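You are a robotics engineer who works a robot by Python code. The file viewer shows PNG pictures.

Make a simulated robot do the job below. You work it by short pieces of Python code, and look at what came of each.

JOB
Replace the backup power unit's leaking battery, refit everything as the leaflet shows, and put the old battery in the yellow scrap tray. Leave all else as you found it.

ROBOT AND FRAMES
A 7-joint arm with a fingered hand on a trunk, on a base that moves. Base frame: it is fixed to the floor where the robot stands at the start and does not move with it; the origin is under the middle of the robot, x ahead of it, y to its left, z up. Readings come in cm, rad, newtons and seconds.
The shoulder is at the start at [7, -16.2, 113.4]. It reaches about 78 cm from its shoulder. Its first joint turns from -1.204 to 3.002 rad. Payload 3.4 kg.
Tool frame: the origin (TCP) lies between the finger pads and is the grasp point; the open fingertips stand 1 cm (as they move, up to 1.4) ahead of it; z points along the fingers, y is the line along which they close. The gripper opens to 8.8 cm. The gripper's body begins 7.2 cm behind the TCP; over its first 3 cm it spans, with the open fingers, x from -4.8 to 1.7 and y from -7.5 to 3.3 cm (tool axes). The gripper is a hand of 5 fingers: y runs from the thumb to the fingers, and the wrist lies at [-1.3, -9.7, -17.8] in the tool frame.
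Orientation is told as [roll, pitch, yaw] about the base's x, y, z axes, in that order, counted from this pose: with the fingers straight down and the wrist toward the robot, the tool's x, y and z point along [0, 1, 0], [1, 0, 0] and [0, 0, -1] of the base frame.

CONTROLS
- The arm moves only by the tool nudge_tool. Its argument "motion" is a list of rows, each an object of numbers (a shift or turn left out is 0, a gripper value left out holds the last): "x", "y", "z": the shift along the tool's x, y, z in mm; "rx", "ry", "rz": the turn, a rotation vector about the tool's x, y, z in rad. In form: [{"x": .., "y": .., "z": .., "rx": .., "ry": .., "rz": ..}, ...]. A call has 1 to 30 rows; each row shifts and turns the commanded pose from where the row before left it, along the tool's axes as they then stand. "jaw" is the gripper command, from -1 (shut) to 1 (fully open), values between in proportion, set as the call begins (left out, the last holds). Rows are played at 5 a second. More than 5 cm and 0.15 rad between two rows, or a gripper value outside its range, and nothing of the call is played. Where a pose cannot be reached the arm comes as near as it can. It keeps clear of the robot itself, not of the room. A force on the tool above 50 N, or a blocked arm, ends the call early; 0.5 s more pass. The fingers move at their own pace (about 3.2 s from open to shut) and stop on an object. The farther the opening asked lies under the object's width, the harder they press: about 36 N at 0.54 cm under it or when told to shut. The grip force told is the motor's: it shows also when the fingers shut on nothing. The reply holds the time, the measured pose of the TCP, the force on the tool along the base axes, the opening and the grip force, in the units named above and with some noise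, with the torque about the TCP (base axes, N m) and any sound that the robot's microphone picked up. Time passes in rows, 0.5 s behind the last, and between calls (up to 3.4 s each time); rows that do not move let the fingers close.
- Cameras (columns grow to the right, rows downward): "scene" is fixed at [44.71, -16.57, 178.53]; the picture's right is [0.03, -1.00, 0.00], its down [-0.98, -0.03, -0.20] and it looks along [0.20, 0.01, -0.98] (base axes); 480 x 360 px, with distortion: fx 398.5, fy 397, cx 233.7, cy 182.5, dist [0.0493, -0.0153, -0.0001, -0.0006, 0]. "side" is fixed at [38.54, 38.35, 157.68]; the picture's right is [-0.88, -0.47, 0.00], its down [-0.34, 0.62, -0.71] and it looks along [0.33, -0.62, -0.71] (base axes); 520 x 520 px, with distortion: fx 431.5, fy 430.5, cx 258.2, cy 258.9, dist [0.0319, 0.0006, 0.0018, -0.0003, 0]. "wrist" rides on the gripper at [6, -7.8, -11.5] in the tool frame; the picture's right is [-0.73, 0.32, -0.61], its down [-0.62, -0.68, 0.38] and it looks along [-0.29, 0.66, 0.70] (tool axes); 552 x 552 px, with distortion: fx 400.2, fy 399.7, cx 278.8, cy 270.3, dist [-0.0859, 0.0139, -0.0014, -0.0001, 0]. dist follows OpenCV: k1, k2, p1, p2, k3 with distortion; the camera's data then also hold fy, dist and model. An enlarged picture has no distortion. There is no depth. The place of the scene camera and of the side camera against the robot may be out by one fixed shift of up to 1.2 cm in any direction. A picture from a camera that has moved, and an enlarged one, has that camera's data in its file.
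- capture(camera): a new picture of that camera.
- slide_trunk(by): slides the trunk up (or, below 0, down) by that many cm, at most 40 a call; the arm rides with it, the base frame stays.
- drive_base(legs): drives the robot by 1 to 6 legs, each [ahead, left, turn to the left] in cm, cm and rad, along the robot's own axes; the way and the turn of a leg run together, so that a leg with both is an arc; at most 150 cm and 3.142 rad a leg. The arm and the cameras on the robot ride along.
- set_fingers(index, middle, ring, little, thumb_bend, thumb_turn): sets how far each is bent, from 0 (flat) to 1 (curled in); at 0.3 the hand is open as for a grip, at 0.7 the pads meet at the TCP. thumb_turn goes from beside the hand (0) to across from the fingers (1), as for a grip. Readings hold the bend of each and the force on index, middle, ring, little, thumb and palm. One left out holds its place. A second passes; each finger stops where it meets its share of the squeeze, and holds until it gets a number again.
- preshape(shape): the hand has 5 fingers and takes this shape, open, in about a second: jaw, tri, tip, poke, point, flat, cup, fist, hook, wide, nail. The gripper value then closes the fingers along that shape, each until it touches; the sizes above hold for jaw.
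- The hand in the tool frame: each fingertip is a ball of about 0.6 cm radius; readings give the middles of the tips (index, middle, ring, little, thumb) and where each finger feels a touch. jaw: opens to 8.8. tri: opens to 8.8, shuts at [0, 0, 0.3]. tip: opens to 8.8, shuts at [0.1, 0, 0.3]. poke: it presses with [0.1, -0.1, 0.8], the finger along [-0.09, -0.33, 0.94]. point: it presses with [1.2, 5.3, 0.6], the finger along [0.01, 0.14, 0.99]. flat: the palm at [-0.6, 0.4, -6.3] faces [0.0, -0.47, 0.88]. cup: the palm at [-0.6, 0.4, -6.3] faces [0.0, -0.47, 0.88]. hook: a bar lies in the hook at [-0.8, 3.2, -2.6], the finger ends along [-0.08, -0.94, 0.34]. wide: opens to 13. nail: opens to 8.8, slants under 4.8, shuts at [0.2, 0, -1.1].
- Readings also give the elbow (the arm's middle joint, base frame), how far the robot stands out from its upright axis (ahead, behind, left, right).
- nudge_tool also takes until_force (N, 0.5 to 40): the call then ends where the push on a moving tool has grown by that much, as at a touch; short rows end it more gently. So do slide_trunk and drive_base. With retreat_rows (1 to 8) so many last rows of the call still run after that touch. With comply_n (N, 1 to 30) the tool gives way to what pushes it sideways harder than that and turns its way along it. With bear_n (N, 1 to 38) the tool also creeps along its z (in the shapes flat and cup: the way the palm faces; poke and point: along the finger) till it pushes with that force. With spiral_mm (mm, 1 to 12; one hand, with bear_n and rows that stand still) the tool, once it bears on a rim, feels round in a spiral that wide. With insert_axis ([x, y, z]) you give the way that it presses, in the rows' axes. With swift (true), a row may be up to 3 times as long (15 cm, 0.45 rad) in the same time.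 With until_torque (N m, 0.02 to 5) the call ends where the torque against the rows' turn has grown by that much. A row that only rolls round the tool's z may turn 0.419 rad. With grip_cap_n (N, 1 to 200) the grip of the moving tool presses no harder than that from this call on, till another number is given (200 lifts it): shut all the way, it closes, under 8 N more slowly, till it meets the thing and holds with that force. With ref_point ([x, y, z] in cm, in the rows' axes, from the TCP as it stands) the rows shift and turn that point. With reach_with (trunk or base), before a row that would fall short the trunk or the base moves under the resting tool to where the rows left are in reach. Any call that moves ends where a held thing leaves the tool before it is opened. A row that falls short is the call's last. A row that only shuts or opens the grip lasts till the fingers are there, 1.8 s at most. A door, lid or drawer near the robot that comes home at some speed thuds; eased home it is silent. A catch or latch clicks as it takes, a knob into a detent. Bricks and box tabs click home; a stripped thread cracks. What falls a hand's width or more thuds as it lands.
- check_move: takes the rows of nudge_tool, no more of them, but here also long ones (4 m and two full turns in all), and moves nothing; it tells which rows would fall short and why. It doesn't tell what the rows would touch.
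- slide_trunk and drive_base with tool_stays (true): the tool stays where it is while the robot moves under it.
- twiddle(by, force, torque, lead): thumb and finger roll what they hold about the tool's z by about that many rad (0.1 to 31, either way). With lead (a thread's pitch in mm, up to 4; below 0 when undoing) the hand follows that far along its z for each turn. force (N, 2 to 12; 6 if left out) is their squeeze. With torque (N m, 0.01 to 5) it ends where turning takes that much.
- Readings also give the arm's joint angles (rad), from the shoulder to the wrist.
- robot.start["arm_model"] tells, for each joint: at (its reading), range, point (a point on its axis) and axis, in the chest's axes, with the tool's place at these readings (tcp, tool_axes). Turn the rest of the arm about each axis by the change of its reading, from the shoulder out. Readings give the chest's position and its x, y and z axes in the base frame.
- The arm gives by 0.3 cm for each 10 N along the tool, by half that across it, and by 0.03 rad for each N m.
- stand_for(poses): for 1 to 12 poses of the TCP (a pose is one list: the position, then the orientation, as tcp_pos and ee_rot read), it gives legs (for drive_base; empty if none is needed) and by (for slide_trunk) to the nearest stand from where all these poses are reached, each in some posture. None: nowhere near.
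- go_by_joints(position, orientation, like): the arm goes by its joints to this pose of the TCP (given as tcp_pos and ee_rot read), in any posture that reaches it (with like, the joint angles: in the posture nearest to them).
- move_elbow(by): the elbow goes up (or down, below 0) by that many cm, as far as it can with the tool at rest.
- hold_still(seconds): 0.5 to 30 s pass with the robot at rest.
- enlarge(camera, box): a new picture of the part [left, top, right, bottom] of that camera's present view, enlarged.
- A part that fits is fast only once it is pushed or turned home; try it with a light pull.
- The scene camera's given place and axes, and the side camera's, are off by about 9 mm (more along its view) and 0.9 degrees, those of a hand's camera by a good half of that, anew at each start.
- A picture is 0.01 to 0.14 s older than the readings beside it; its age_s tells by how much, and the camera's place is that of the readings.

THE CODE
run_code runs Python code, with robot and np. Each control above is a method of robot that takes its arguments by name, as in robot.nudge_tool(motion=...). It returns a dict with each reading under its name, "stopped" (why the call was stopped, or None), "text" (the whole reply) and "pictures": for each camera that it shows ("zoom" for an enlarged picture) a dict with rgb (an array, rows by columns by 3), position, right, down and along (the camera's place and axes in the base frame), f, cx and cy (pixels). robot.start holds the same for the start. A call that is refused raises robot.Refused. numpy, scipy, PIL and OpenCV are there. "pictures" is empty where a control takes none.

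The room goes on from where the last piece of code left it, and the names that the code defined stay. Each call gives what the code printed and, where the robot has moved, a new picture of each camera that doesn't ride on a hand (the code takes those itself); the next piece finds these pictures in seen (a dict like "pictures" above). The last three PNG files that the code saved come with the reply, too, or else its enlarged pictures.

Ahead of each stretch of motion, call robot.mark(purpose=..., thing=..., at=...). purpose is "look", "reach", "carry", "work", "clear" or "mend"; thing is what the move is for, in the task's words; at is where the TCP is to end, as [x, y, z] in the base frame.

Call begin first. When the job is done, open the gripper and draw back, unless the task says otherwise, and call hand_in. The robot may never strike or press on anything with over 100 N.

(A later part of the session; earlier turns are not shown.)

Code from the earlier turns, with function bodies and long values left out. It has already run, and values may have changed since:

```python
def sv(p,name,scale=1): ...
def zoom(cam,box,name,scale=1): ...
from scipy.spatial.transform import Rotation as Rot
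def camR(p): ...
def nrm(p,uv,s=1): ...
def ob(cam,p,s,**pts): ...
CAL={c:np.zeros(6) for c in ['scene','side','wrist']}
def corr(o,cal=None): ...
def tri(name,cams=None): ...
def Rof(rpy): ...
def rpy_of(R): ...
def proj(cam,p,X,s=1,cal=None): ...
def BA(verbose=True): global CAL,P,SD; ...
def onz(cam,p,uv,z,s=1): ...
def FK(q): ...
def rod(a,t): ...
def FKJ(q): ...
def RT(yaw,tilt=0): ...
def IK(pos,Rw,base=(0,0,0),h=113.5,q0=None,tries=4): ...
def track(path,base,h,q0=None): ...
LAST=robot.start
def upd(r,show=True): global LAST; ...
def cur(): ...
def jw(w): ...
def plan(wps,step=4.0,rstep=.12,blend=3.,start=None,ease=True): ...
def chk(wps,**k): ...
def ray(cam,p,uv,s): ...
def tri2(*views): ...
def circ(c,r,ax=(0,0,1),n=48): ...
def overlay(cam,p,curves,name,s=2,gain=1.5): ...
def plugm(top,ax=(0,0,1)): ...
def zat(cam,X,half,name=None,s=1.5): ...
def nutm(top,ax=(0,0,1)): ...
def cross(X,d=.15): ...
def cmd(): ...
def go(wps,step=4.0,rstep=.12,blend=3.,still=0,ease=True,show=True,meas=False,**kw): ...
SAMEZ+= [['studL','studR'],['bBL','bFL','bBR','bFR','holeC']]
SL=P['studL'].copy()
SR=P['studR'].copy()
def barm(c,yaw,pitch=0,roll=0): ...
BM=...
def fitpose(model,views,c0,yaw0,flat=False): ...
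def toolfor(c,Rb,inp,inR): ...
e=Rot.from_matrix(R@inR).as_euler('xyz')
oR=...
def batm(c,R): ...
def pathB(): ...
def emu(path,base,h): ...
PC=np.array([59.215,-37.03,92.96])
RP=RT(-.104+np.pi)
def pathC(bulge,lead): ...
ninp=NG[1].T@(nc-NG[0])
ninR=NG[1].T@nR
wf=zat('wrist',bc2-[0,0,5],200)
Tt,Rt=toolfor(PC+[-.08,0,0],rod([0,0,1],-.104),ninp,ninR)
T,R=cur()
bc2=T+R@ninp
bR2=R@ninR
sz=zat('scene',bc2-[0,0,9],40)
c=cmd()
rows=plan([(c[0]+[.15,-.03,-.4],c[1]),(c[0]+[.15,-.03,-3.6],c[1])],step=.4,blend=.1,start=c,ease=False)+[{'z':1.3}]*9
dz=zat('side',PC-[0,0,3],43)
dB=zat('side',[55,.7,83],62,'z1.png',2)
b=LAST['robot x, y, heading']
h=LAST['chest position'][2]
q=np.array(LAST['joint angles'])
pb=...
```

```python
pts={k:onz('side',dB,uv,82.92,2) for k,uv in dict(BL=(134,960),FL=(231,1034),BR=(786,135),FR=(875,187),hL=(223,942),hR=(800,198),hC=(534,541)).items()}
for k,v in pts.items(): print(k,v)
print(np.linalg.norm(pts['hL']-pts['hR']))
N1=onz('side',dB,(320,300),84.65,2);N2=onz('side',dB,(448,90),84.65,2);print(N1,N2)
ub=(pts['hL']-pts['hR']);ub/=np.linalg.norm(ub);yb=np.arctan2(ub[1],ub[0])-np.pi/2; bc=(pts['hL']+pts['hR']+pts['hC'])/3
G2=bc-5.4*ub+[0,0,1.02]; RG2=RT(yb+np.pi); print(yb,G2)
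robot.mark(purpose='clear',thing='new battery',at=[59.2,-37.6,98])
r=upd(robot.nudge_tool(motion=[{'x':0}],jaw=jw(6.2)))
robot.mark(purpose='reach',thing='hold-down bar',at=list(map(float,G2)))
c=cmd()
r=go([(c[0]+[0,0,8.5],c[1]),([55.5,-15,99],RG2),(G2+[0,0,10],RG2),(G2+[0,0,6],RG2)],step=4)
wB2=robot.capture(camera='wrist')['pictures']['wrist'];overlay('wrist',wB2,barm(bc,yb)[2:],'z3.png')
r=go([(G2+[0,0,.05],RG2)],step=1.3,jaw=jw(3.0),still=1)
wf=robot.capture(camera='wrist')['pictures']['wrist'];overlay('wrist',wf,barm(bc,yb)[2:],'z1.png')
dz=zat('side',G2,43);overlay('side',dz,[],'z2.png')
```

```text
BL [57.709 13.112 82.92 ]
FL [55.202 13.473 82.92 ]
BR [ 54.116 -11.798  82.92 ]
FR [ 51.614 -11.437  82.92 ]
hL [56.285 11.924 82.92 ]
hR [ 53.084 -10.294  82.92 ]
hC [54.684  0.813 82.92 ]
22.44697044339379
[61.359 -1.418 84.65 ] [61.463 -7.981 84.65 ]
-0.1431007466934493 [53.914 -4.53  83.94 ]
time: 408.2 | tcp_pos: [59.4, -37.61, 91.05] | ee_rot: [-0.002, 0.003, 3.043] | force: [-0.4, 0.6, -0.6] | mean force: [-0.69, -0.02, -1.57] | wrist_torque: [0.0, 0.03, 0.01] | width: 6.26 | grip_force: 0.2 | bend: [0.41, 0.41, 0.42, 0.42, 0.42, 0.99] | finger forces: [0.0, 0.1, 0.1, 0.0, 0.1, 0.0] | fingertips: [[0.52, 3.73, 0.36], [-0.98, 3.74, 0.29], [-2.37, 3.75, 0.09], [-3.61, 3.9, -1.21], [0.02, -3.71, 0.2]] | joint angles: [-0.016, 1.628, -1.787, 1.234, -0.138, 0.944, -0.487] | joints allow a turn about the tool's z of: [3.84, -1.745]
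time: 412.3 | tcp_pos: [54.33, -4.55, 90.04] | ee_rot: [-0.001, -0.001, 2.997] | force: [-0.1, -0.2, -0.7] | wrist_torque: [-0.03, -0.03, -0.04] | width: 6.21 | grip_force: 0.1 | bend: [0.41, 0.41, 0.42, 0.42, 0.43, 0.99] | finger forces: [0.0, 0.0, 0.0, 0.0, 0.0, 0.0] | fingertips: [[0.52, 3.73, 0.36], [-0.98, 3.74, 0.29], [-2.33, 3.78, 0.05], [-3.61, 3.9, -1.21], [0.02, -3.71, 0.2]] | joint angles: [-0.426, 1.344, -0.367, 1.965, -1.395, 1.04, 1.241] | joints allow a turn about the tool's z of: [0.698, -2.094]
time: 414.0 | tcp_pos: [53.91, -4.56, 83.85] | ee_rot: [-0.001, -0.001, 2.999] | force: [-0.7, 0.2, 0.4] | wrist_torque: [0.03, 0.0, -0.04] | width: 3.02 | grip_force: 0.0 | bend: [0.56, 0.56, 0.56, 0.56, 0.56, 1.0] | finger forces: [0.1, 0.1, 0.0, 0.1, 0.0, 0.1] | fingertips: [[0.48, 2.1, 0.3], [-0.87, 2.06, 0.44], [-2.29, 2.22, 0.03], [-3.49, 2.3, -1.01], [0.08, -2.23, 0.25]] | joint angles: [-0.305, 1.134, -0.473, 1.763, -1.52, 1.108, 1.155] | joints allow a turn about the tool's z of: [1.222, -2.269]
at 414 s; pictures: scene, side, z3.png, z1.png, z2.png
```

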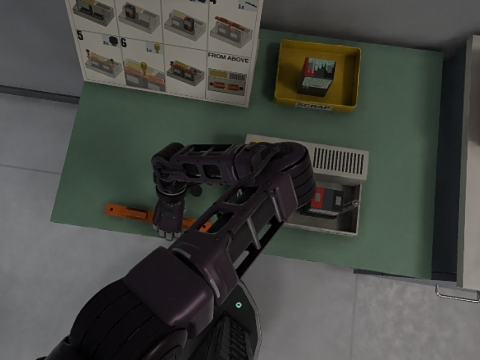

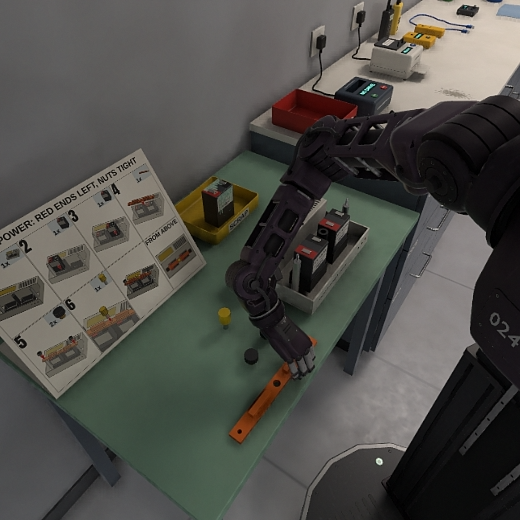

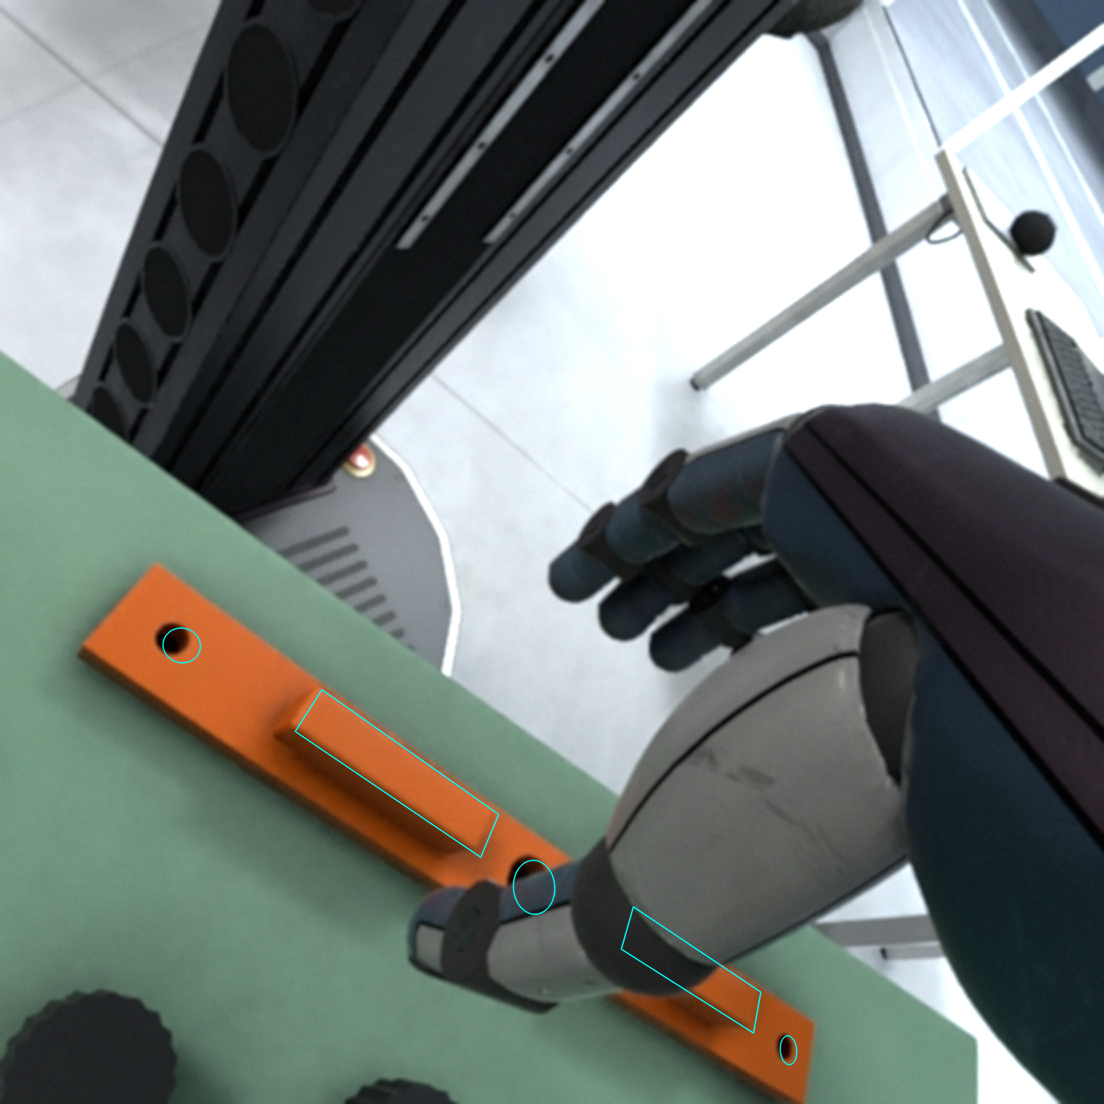

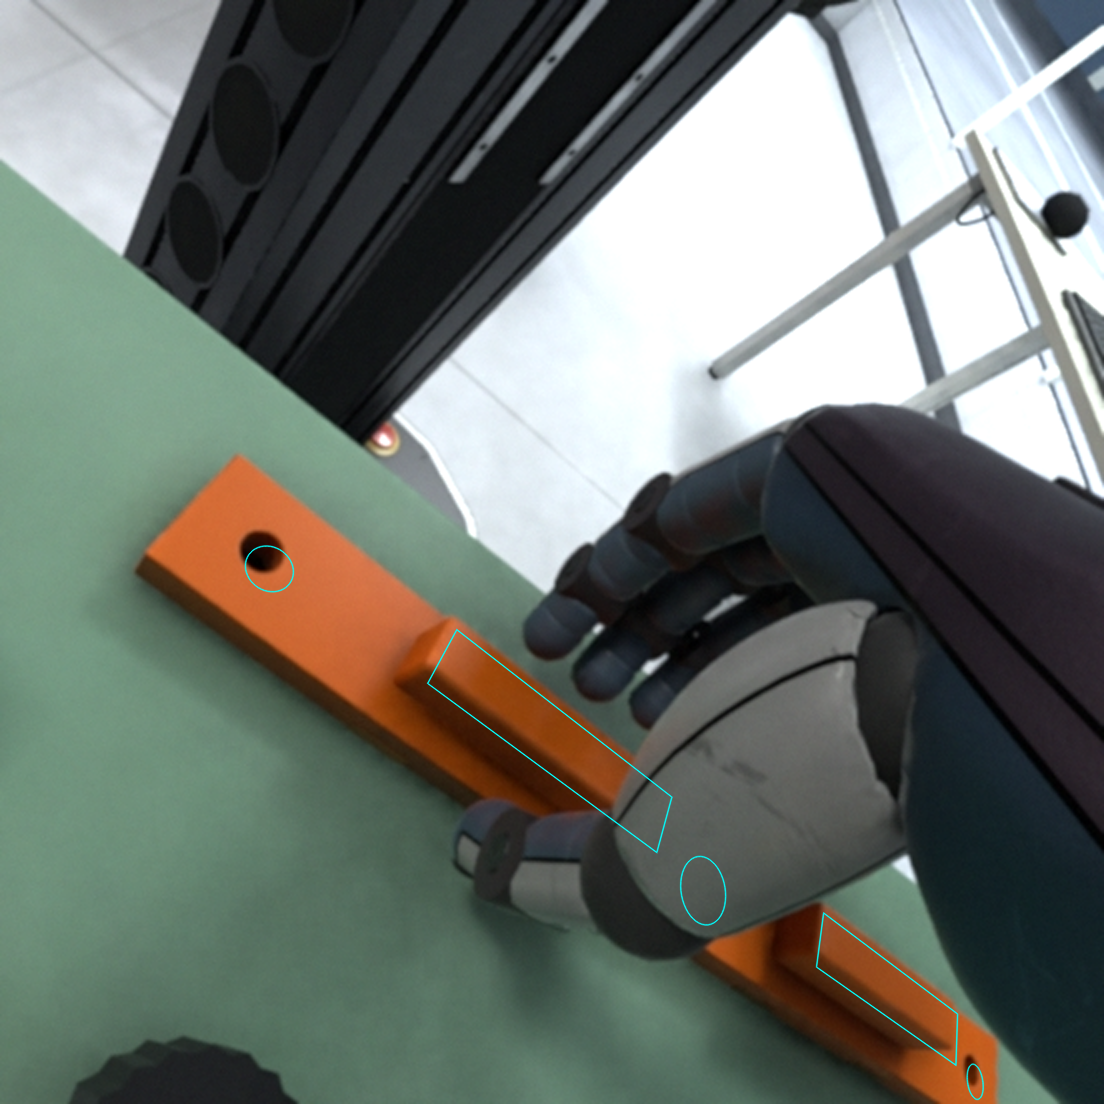

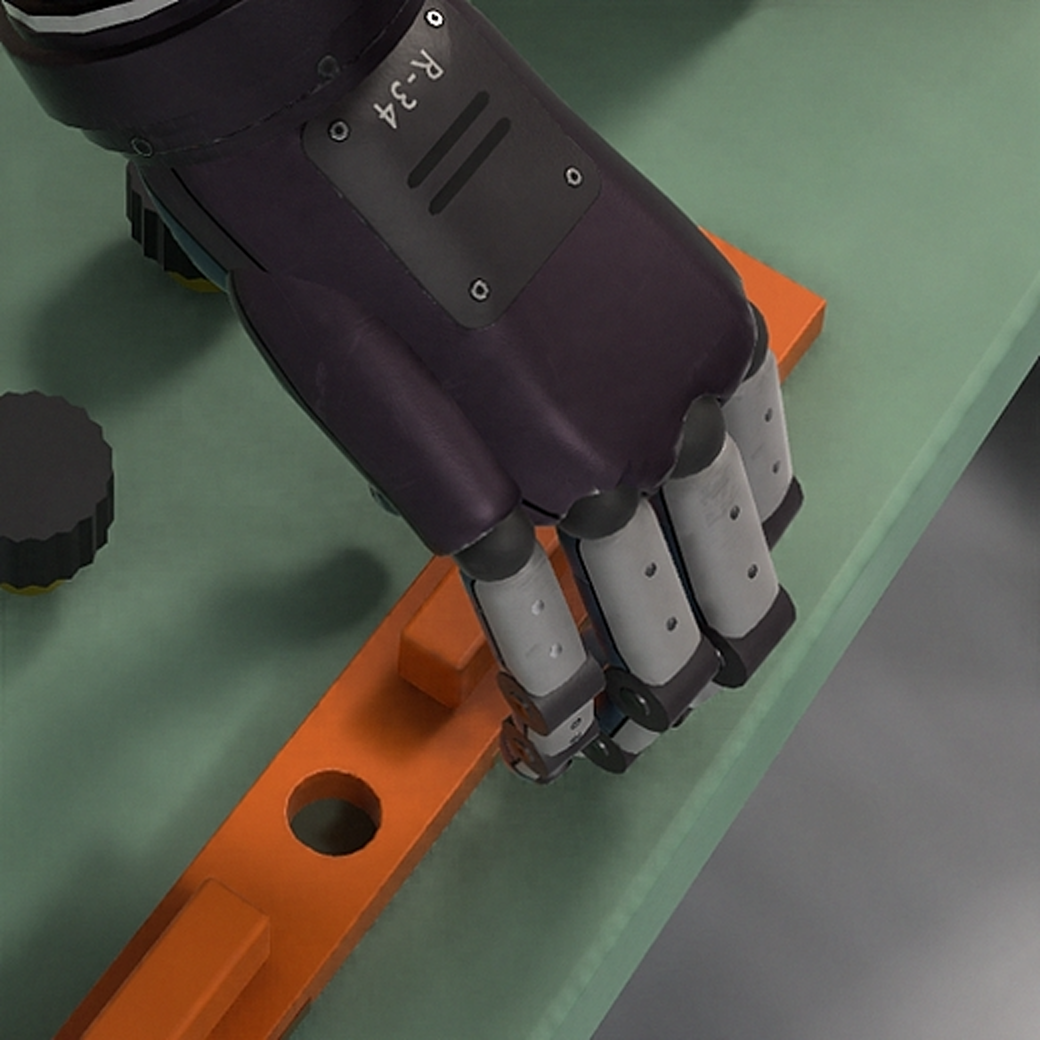

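```python
ob('side',dB,2,tBR=(786,135),tFR=(875,187),thL=(223,942),thR=(800,198),tFL=(231,1034))
ob('wrist',wB2,2,tBR=(82,642),tFR=(158,562),thL=(784,1045),thR=(173,638),tFL=(815,1024))
ob('wrist',wf,2,tBR=(145,550),tFR=(239,453),thL=(972,1070),thR=(262,551),tFL=(998,1046))
SAMEZ.append(['tBR','tFR','thL','thR','tFL'])
CAL0={k:v.copy() for k,v in CAL.items()}
BA(['studL','studR','pin','thL','thR','plugT','b2R1'])
```

```text
cost 134.49198306907024 rms 0.7174274492744392
scene [0.867 0.122 1.438] [ 0.038  0.074 -0.427]
side [0.348 0.02  0.932] [-0.389 -0.146 -0.008]
wrist [ 0.224 -0.757  0.215] [-0.144  0.052 -0.273]
  out scene barFL [ 0.641 -3.554]
  out side barFL [-0.048  3.102]
  out side t_t [ 0.025 -5.139]
studL [ 60.994 -20.694  95.182] [0.024 0.028 0.057]
studR [ 58.55  -42.942  95.194] [0.029 0.031 0.058]
pin [ 59.785 -31.865  96.799] [0.027 0.03  0.06 ]
thL [56.198 11.814 82.933] [0.04  0.045 0.066]
thR [ 53.042 -10.387  82.932] [0.03  0.031 0.068]
plugT [70.102 -6.123 87.086] [0.041 0.037 0.072]
b2R1 [ 57.374 -33.574  92.993] [0.024 0.032 0.06 ]
at 414 s; pictures: none, as the robot has not moved
```

```python
SL=P['studL'].copy();SR=P['studR'].copy()
bc=(P['thL']+P['thR'])/2
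c=cmd()
rows=plan([(c[0]+[-.08,-.05,.12],c[1])],step=1,start=c,ease=False)+[{'x':0}]*7
r=upd(robot.nudge_tool(motion=rows,jaw=-1,grip_cap_n=20))
BG=cur()
if r['finger forces'][4]>10:
    robot.mark(purpose='carry',thing='hold-down bar',at=[59.2,-37.2,95.1])
    r=upd(robot.nudge_tool(motion=[{'z':-d} for d in (3,6,10,14,14,10,4)]+[{'x':0}]*2))
dl=cur()[0]-BG[0]
wf=robot.capture(camera='wrist')['pictures']['wrist'];overlay('wrist',wf,barm(bc+dl,yb)[2:5],'z1.png')
dz=zat('side',bc+dl,72);overlay('side',dz,barm(bc+dl,yb)[2:5],'z2.png')
```

```text
time: 415.8 | tcp_pos: [53.89, -4.6, 83.85] | ee_rot: [-0.003, -0.001, 2.999] | force: [0.5, -0.1, 0.4] | mean force: [-0.03, -0.01, 0.57] | wrist_torque: [0.03, 0.01, 0.03] | width: 0.54 | grip_force: 19.9 | bend: [0.68, 0.69, 0.69, 0.71, 0.65, 1.0] | finger forces: [10.0, 5.5, 2.4, 0.0, 18.0, 0.1] | fingertips: [[0.65, 0.76, 0.31], [-0.84, 0.87, 0.23], [-2.34, 0.75, -0.02], [-3.49, 0.36, -1.07], [0.11, -1.09, 0.15]] | touch: [[0.75, 0.53, 0.33], [-0.79, 0.41, 0.26], [-2.3, 0.35, -0.03], -, [-0.01, -0.88, 0.18]] | joint angles: [-0.311, 1.138, -0.471, 1.768, -1.52, 1.103, 1.159] | joints allow a turn about the tool's z of: [1.222, -2.269]
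time: 417.8 | tcp_pos: [53.79, -4.54, 90.29] | ee_rot: [-0.001, -0.001, 2.997] | force: [-0.4, -0.2, -1.3] | mean force: [0.05, 0.25, -0.97] | wrist_torque: [-0.04, 0.03, 0.01] | width: 0.5 | grip_force: 20.4 | bend: [0.69, 0.69, 0.69, 0.71, 0.65, 1.0] | finger forces: [12.8, 4.6, 2.9, 0.0, 19.7, 0.1] | fingertips: [[0.74, 0.68, 0.41], [-0.84, 0.87, 0.23], [-2.29, 0.69, 0.05], [-3.49, 0.36, -1.07], [0.11, -1.09, 0.15]] | touch: [[0.79, 0.53, 0.44], [-0.84, 0.45, 0.3], [-2.3, 0.26, 0.02], -, [0.04, -0.81, 0.24]] | joint angles: [-0.431, 1.36, -0.379, 1.988, -1.398, 1.018, 1.257] | joints allow a turn about the tool's z of: [0.698, -2.094]
at 418 s; pictures: scene, side, z1.png, z2.png
```

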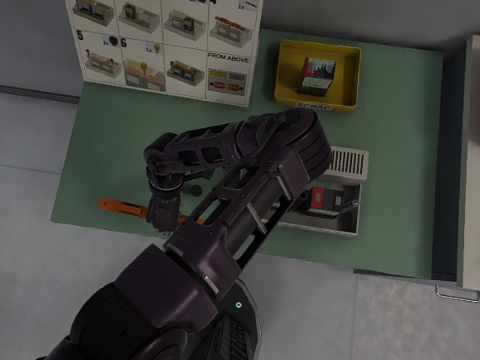

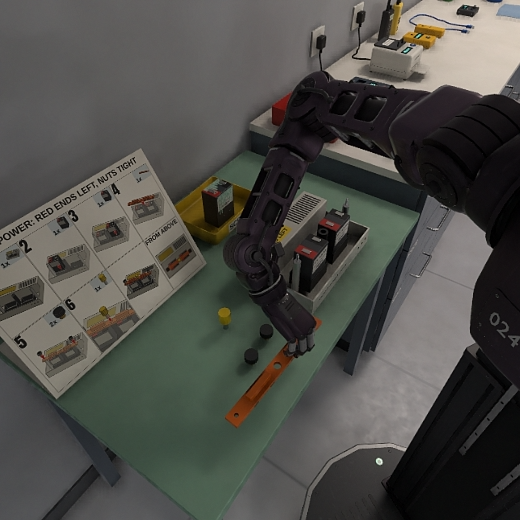

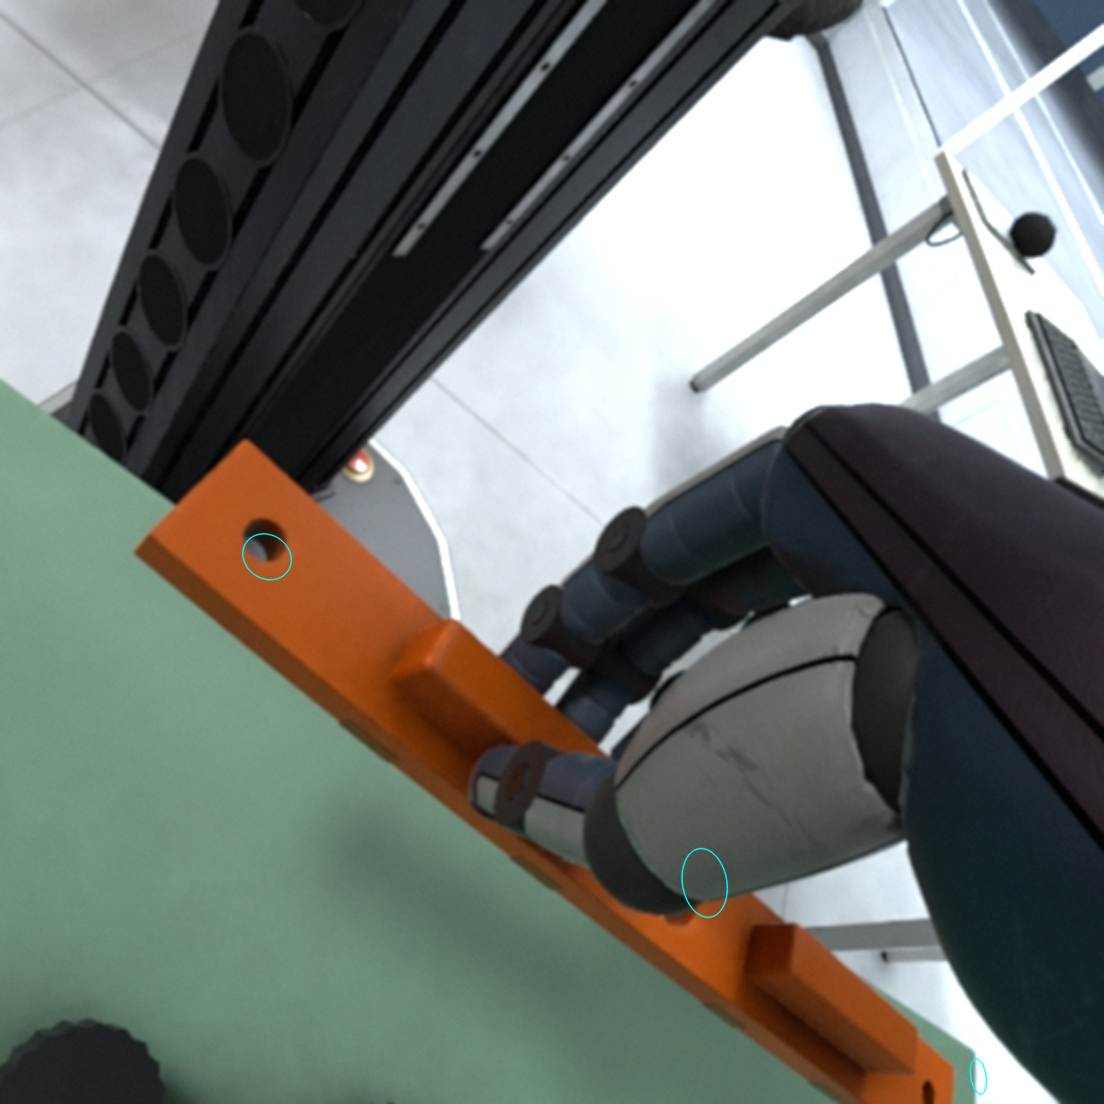

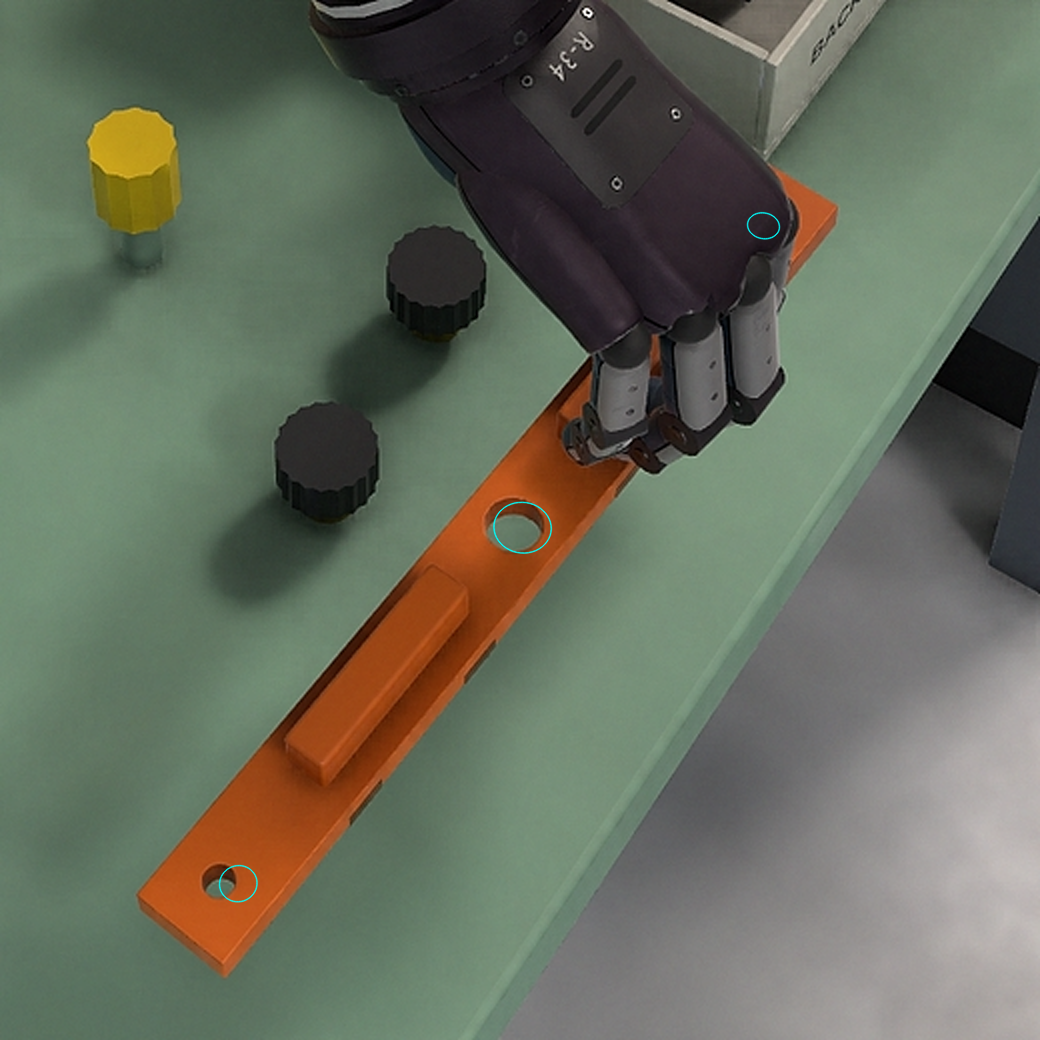

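```python
BM['BRb']=(1.3,-12.56,-.8)
b1,R1_=fitpose(BM,[('wrist',wf,2,dict(FR=(246,438),BR=(150,535),BRb=(135,552),hR=(265,540),hL=(929,1094),FL=(953,1067))),('side',dz,2,dict(BL=(137,895),FL=(224,963),hL=(219,881),hC=(515,524),FR=(837,204)))],bc+dl,yb)
T,R=cur(); inp=R.T@(b1-T); inR=R.T@R1_
us=(SL-SR)/np.linalg.norm(SL-SR); YU=np.arctan2(us[1],us[0])-np.pi/2; UC=(SL+SR)/2; UC[2]=94.1
Tt,Rt=toolfor(UC,rod([0,0,1],YU),inp,inR); print(UC,YU,Tt,rpy_of(Rt))
r=go([([54,-5.5,97],Rt),([56,-15,101],Rt),(Tt+[0,1,5.8],Rt),(Tt+[0,0,3.2],Rt)],step=2.5,rstep=.04,still=1)
def barview():
    global wf,dz,sz,wl,wr,b1,e
    T,R=cur(); b1=T+R@inp; e=Rot.from_matrix(R@inR).as_euler('xyz'); print('pred',b1,e)
    m=barm(b1,e[2],e[0],e[1])[2:5]
    wf=robot.capture(camera='wrist')['pictures']['wrist'];overlay('wrist',wf,m+[circ(SL,.2),circ(SR,.2)],'z1.png')
    dz=zat('side',b1-[0,0,1],50);overlay('side',dz,m+[circ(SL,.2),circ(SR,.2)],'z2.png')
    sz=zat('scene',b1,70);overlay('scene',sz,m+[circ(SL,.2),circ(SR,.2)],'z3.png',2.5)
barview()
```

```text
fit [54.832  0.524 88.922] [-0.071 -0.031 -0.174] max res 0.097
[ 59.772 -31.818  94.1  ] -0.10941640232371164 [ 59.092 -37.027  95.101] [-0.073 -0.03   3.064]
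time: 422.3 | tcp_pos: [59.04, -36.99, 98.38] | ee_rot: [-0.082, -0.034, 3.064] | force: [0.1, 1.6, -0.2] | wrist_torque: [0.18, -0.01, 0.06] | width: 0.37 | grip_force: 19.8 | bend: [0.7, 0.7, 0.71, 0.71, 0.65, 1.0] | finger forces: [8.9, 6.6, 9.2, 0.1, 18.3, 0.1] | fingertips: [[0.47, 0.74, 0.29], [-1.03, 0.66, 0.32], [-2.27, 0.5, -0.12], [-3.49, 0.36, -1.07], [0.07, -1.19, 0.33]] | touch: [[0.53, 0.4, 0.28], [-1.01, 0.27, 0.27], [-2.21, 0.26, 0.26], -, [0.04, -0.92, 0.29]] | joint angles: [0.145, 1.841, -1.888, 1.388, -0.216, 1.052, -0.538] | joints allow a turn about the tool's z of: [0.873, -1.222]
pred [ 59.717 -31.772  97.425] [ 0.009  0.005 -0.109]
at 422 s; pictures: scene, side, z1.png, z2.png, z3.png
```

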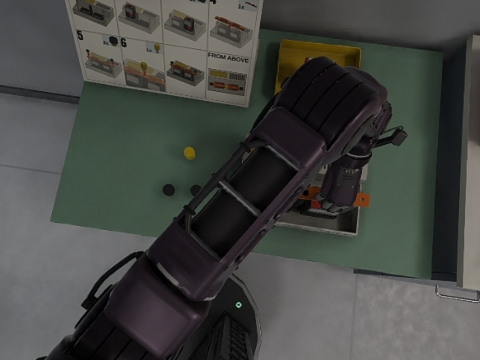

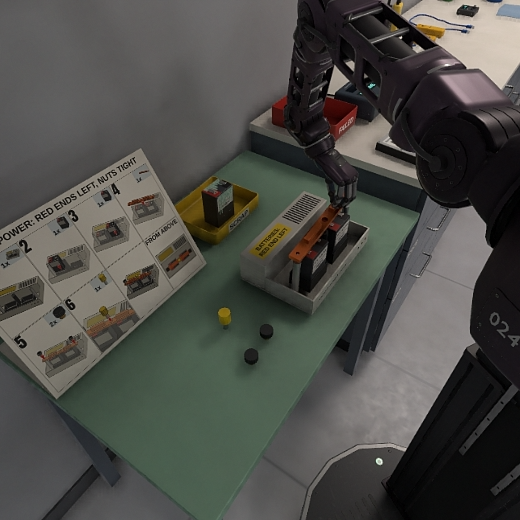

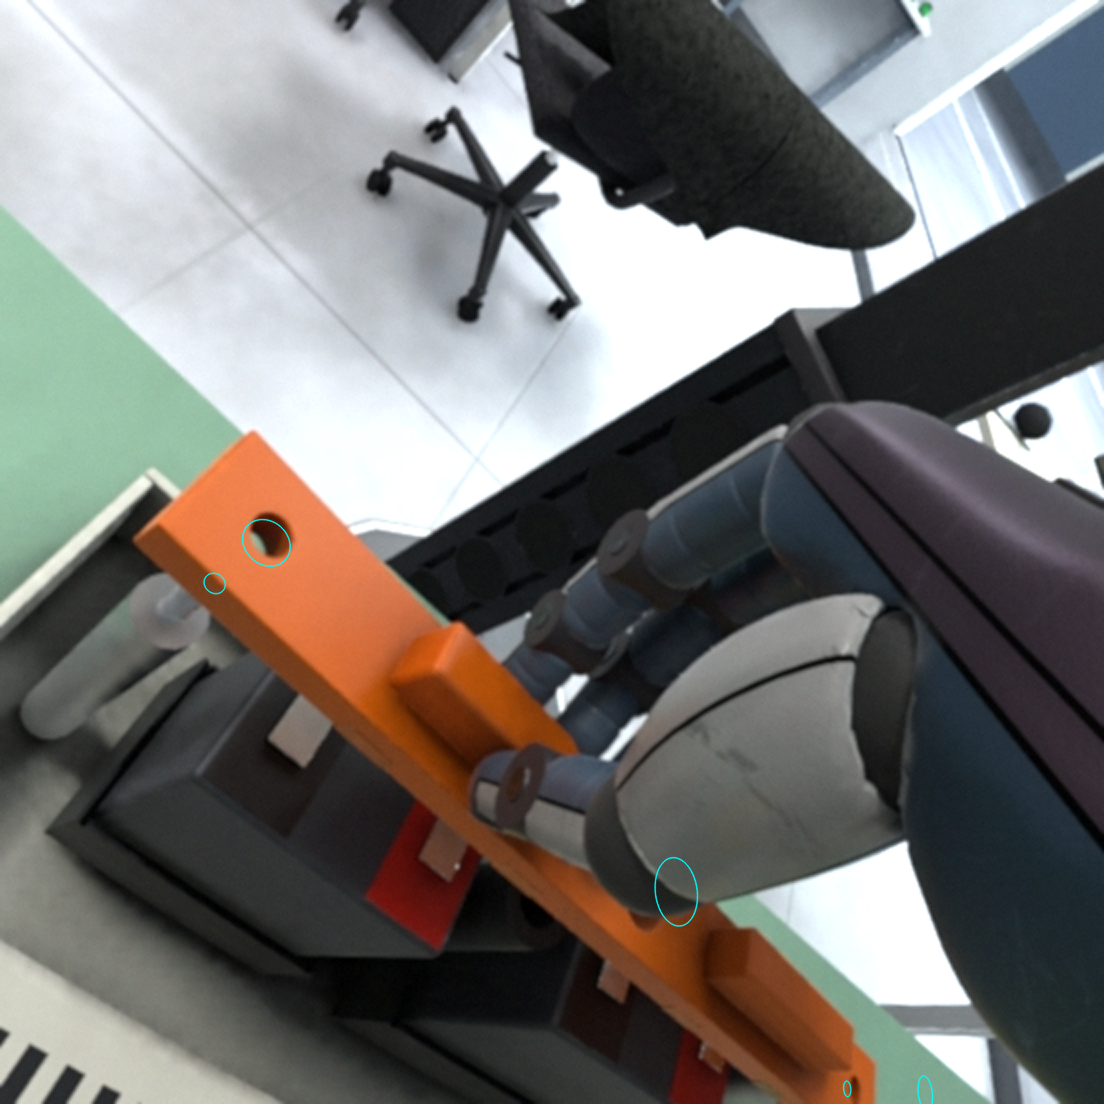

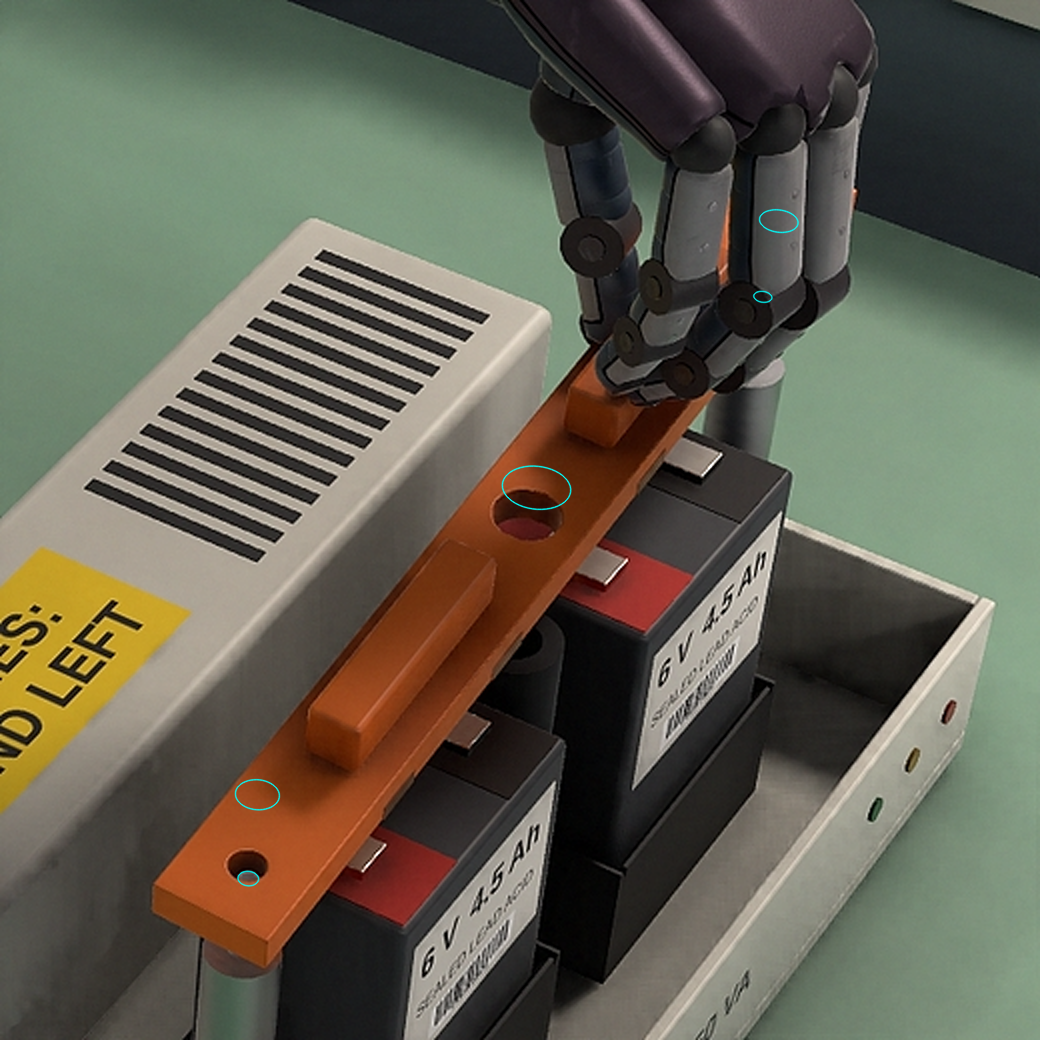

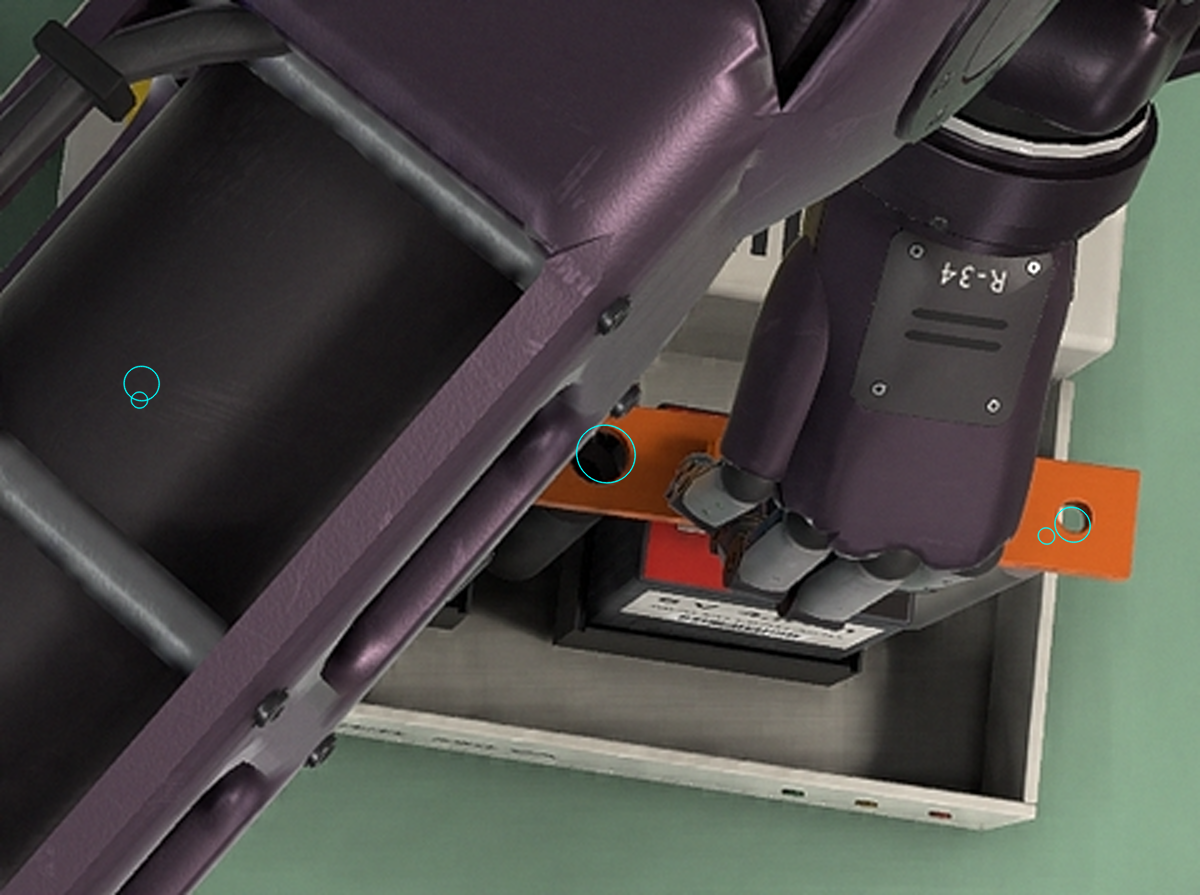

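```python
b1,R1_=fitpose(BM,[('wrist',wf,2,dict(FR=(254,430),BR=(153,524),BRb=(134,541),hR=(271,534),hL=(852,1090),FL=(874,1063))),('side',dz,2,dict(BL=(153,881),FL=(269,937),hL=(247,865),hC=(528,514),FLb=(268,966),BLb=(152,909))),('scene',sz,2.5,dict(hR=(1075,518),BR=(1139,469),FR=(1131,574)))],b1,YU)
hl=b1+R1_@np.array(BM['hL']);hr=b1+R1_@np.array(BM['hR']);print(hl,hr,SL,SR)
print(tri2(('wrist',wf,(271,534),2),('scene',sz,(1075,518),2.5)), onz('wrist',wf,(171,610),93.3,2))
wr=zat('wrist',SR+[0,0,.5],70);overlay('wrist',wr,[circ(np.r_[SR[:2],93.3],.8)],'z1.png',1.5)
```

```text
fit [ 59.845 -31.875  96.566] [-0.103 -0.017 -0.109] max res 0.102
[ 61.071 -20.812  95.419] [ 58.619 -42.938  97.714] [ 60.994 -20.694  95.182] [ 58.55  -42.942  95.194]
(array([ 58.561, -42.923,  97.668]), array([0.059, 0.059])) [ 58.605 -43.089  93.3  ]
at 422 s; pictures: z1.png
```

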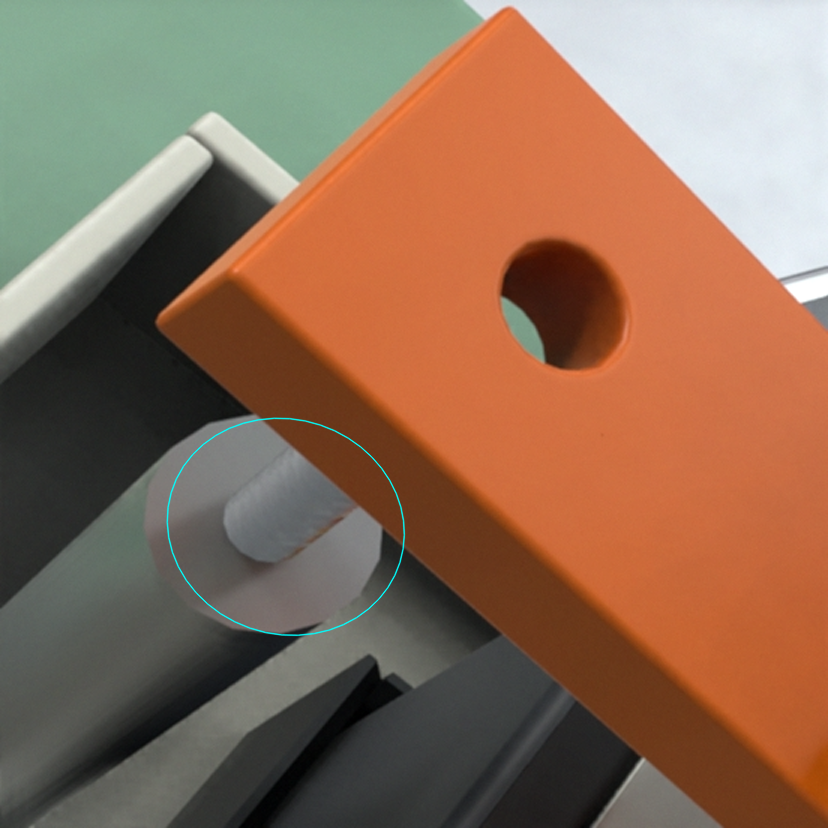

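```python
T,R=cur(); inp=R.T@(b1-T); inR=R.T@R1_
Tt,Rt=toolfor(UC+[0.02,0,0],rod([0,0,1],YU),inp,inR); print(Tt,rpy_of(Rt),cmd()[0])
r=go([(Tt+[0,0,1.0],Rt),(Tt+[0,0,.35],Rt)],step=.3,rstep=.015,blend=.2,until_force=5)
barview()
```

```text
[ 58.997 -37.094  95.378] [-0.185 -0.048  3.068] [ 59.112 -37.016  98.313]
time: 425.0 | tcp_pos: [59.07, -37.17, 95.83] | ee_rot: [-0.188, -0.049, 3.068] | force: [0.0, 1.5, 0.0] | wrist_torque: [0.08, 0.0, 0.08] | width: 0.4 | grip_force: 20.2 | bend: [0.69, 0.69, 0.71, 0.71, 0.65, 1.0] | finger forces: [9.3, 7.5, 5.4, 0.0, 17.1, 0.1] | fingertips: [[0.35, 0.73, 0.27], [-0.69, 0.76, 0.29], [-2.27, 0.51, -0.11], [-3.49, 0.36, -1.07], [0.01, -1.17, 0.3]] | touch: [[0.27, 0.36, 0.29], [-0.7, 0.38, 0.33], [-2.1, 0.33, 0.37], -, [0.07, -0.83, 0.33]] | joint angles: [0.187, 1.714, -2.021, 1.222, -0.049, 1.148, -0.723] | joints allow a turn about the tool's z of: [0.349, -1.222]
pred [ 59.866 -31.891  94.566] [ 0.003  0.002 -0.11 ]
at 425 s; pictures: scene, side, z1.png, z2.png, z3.png
```

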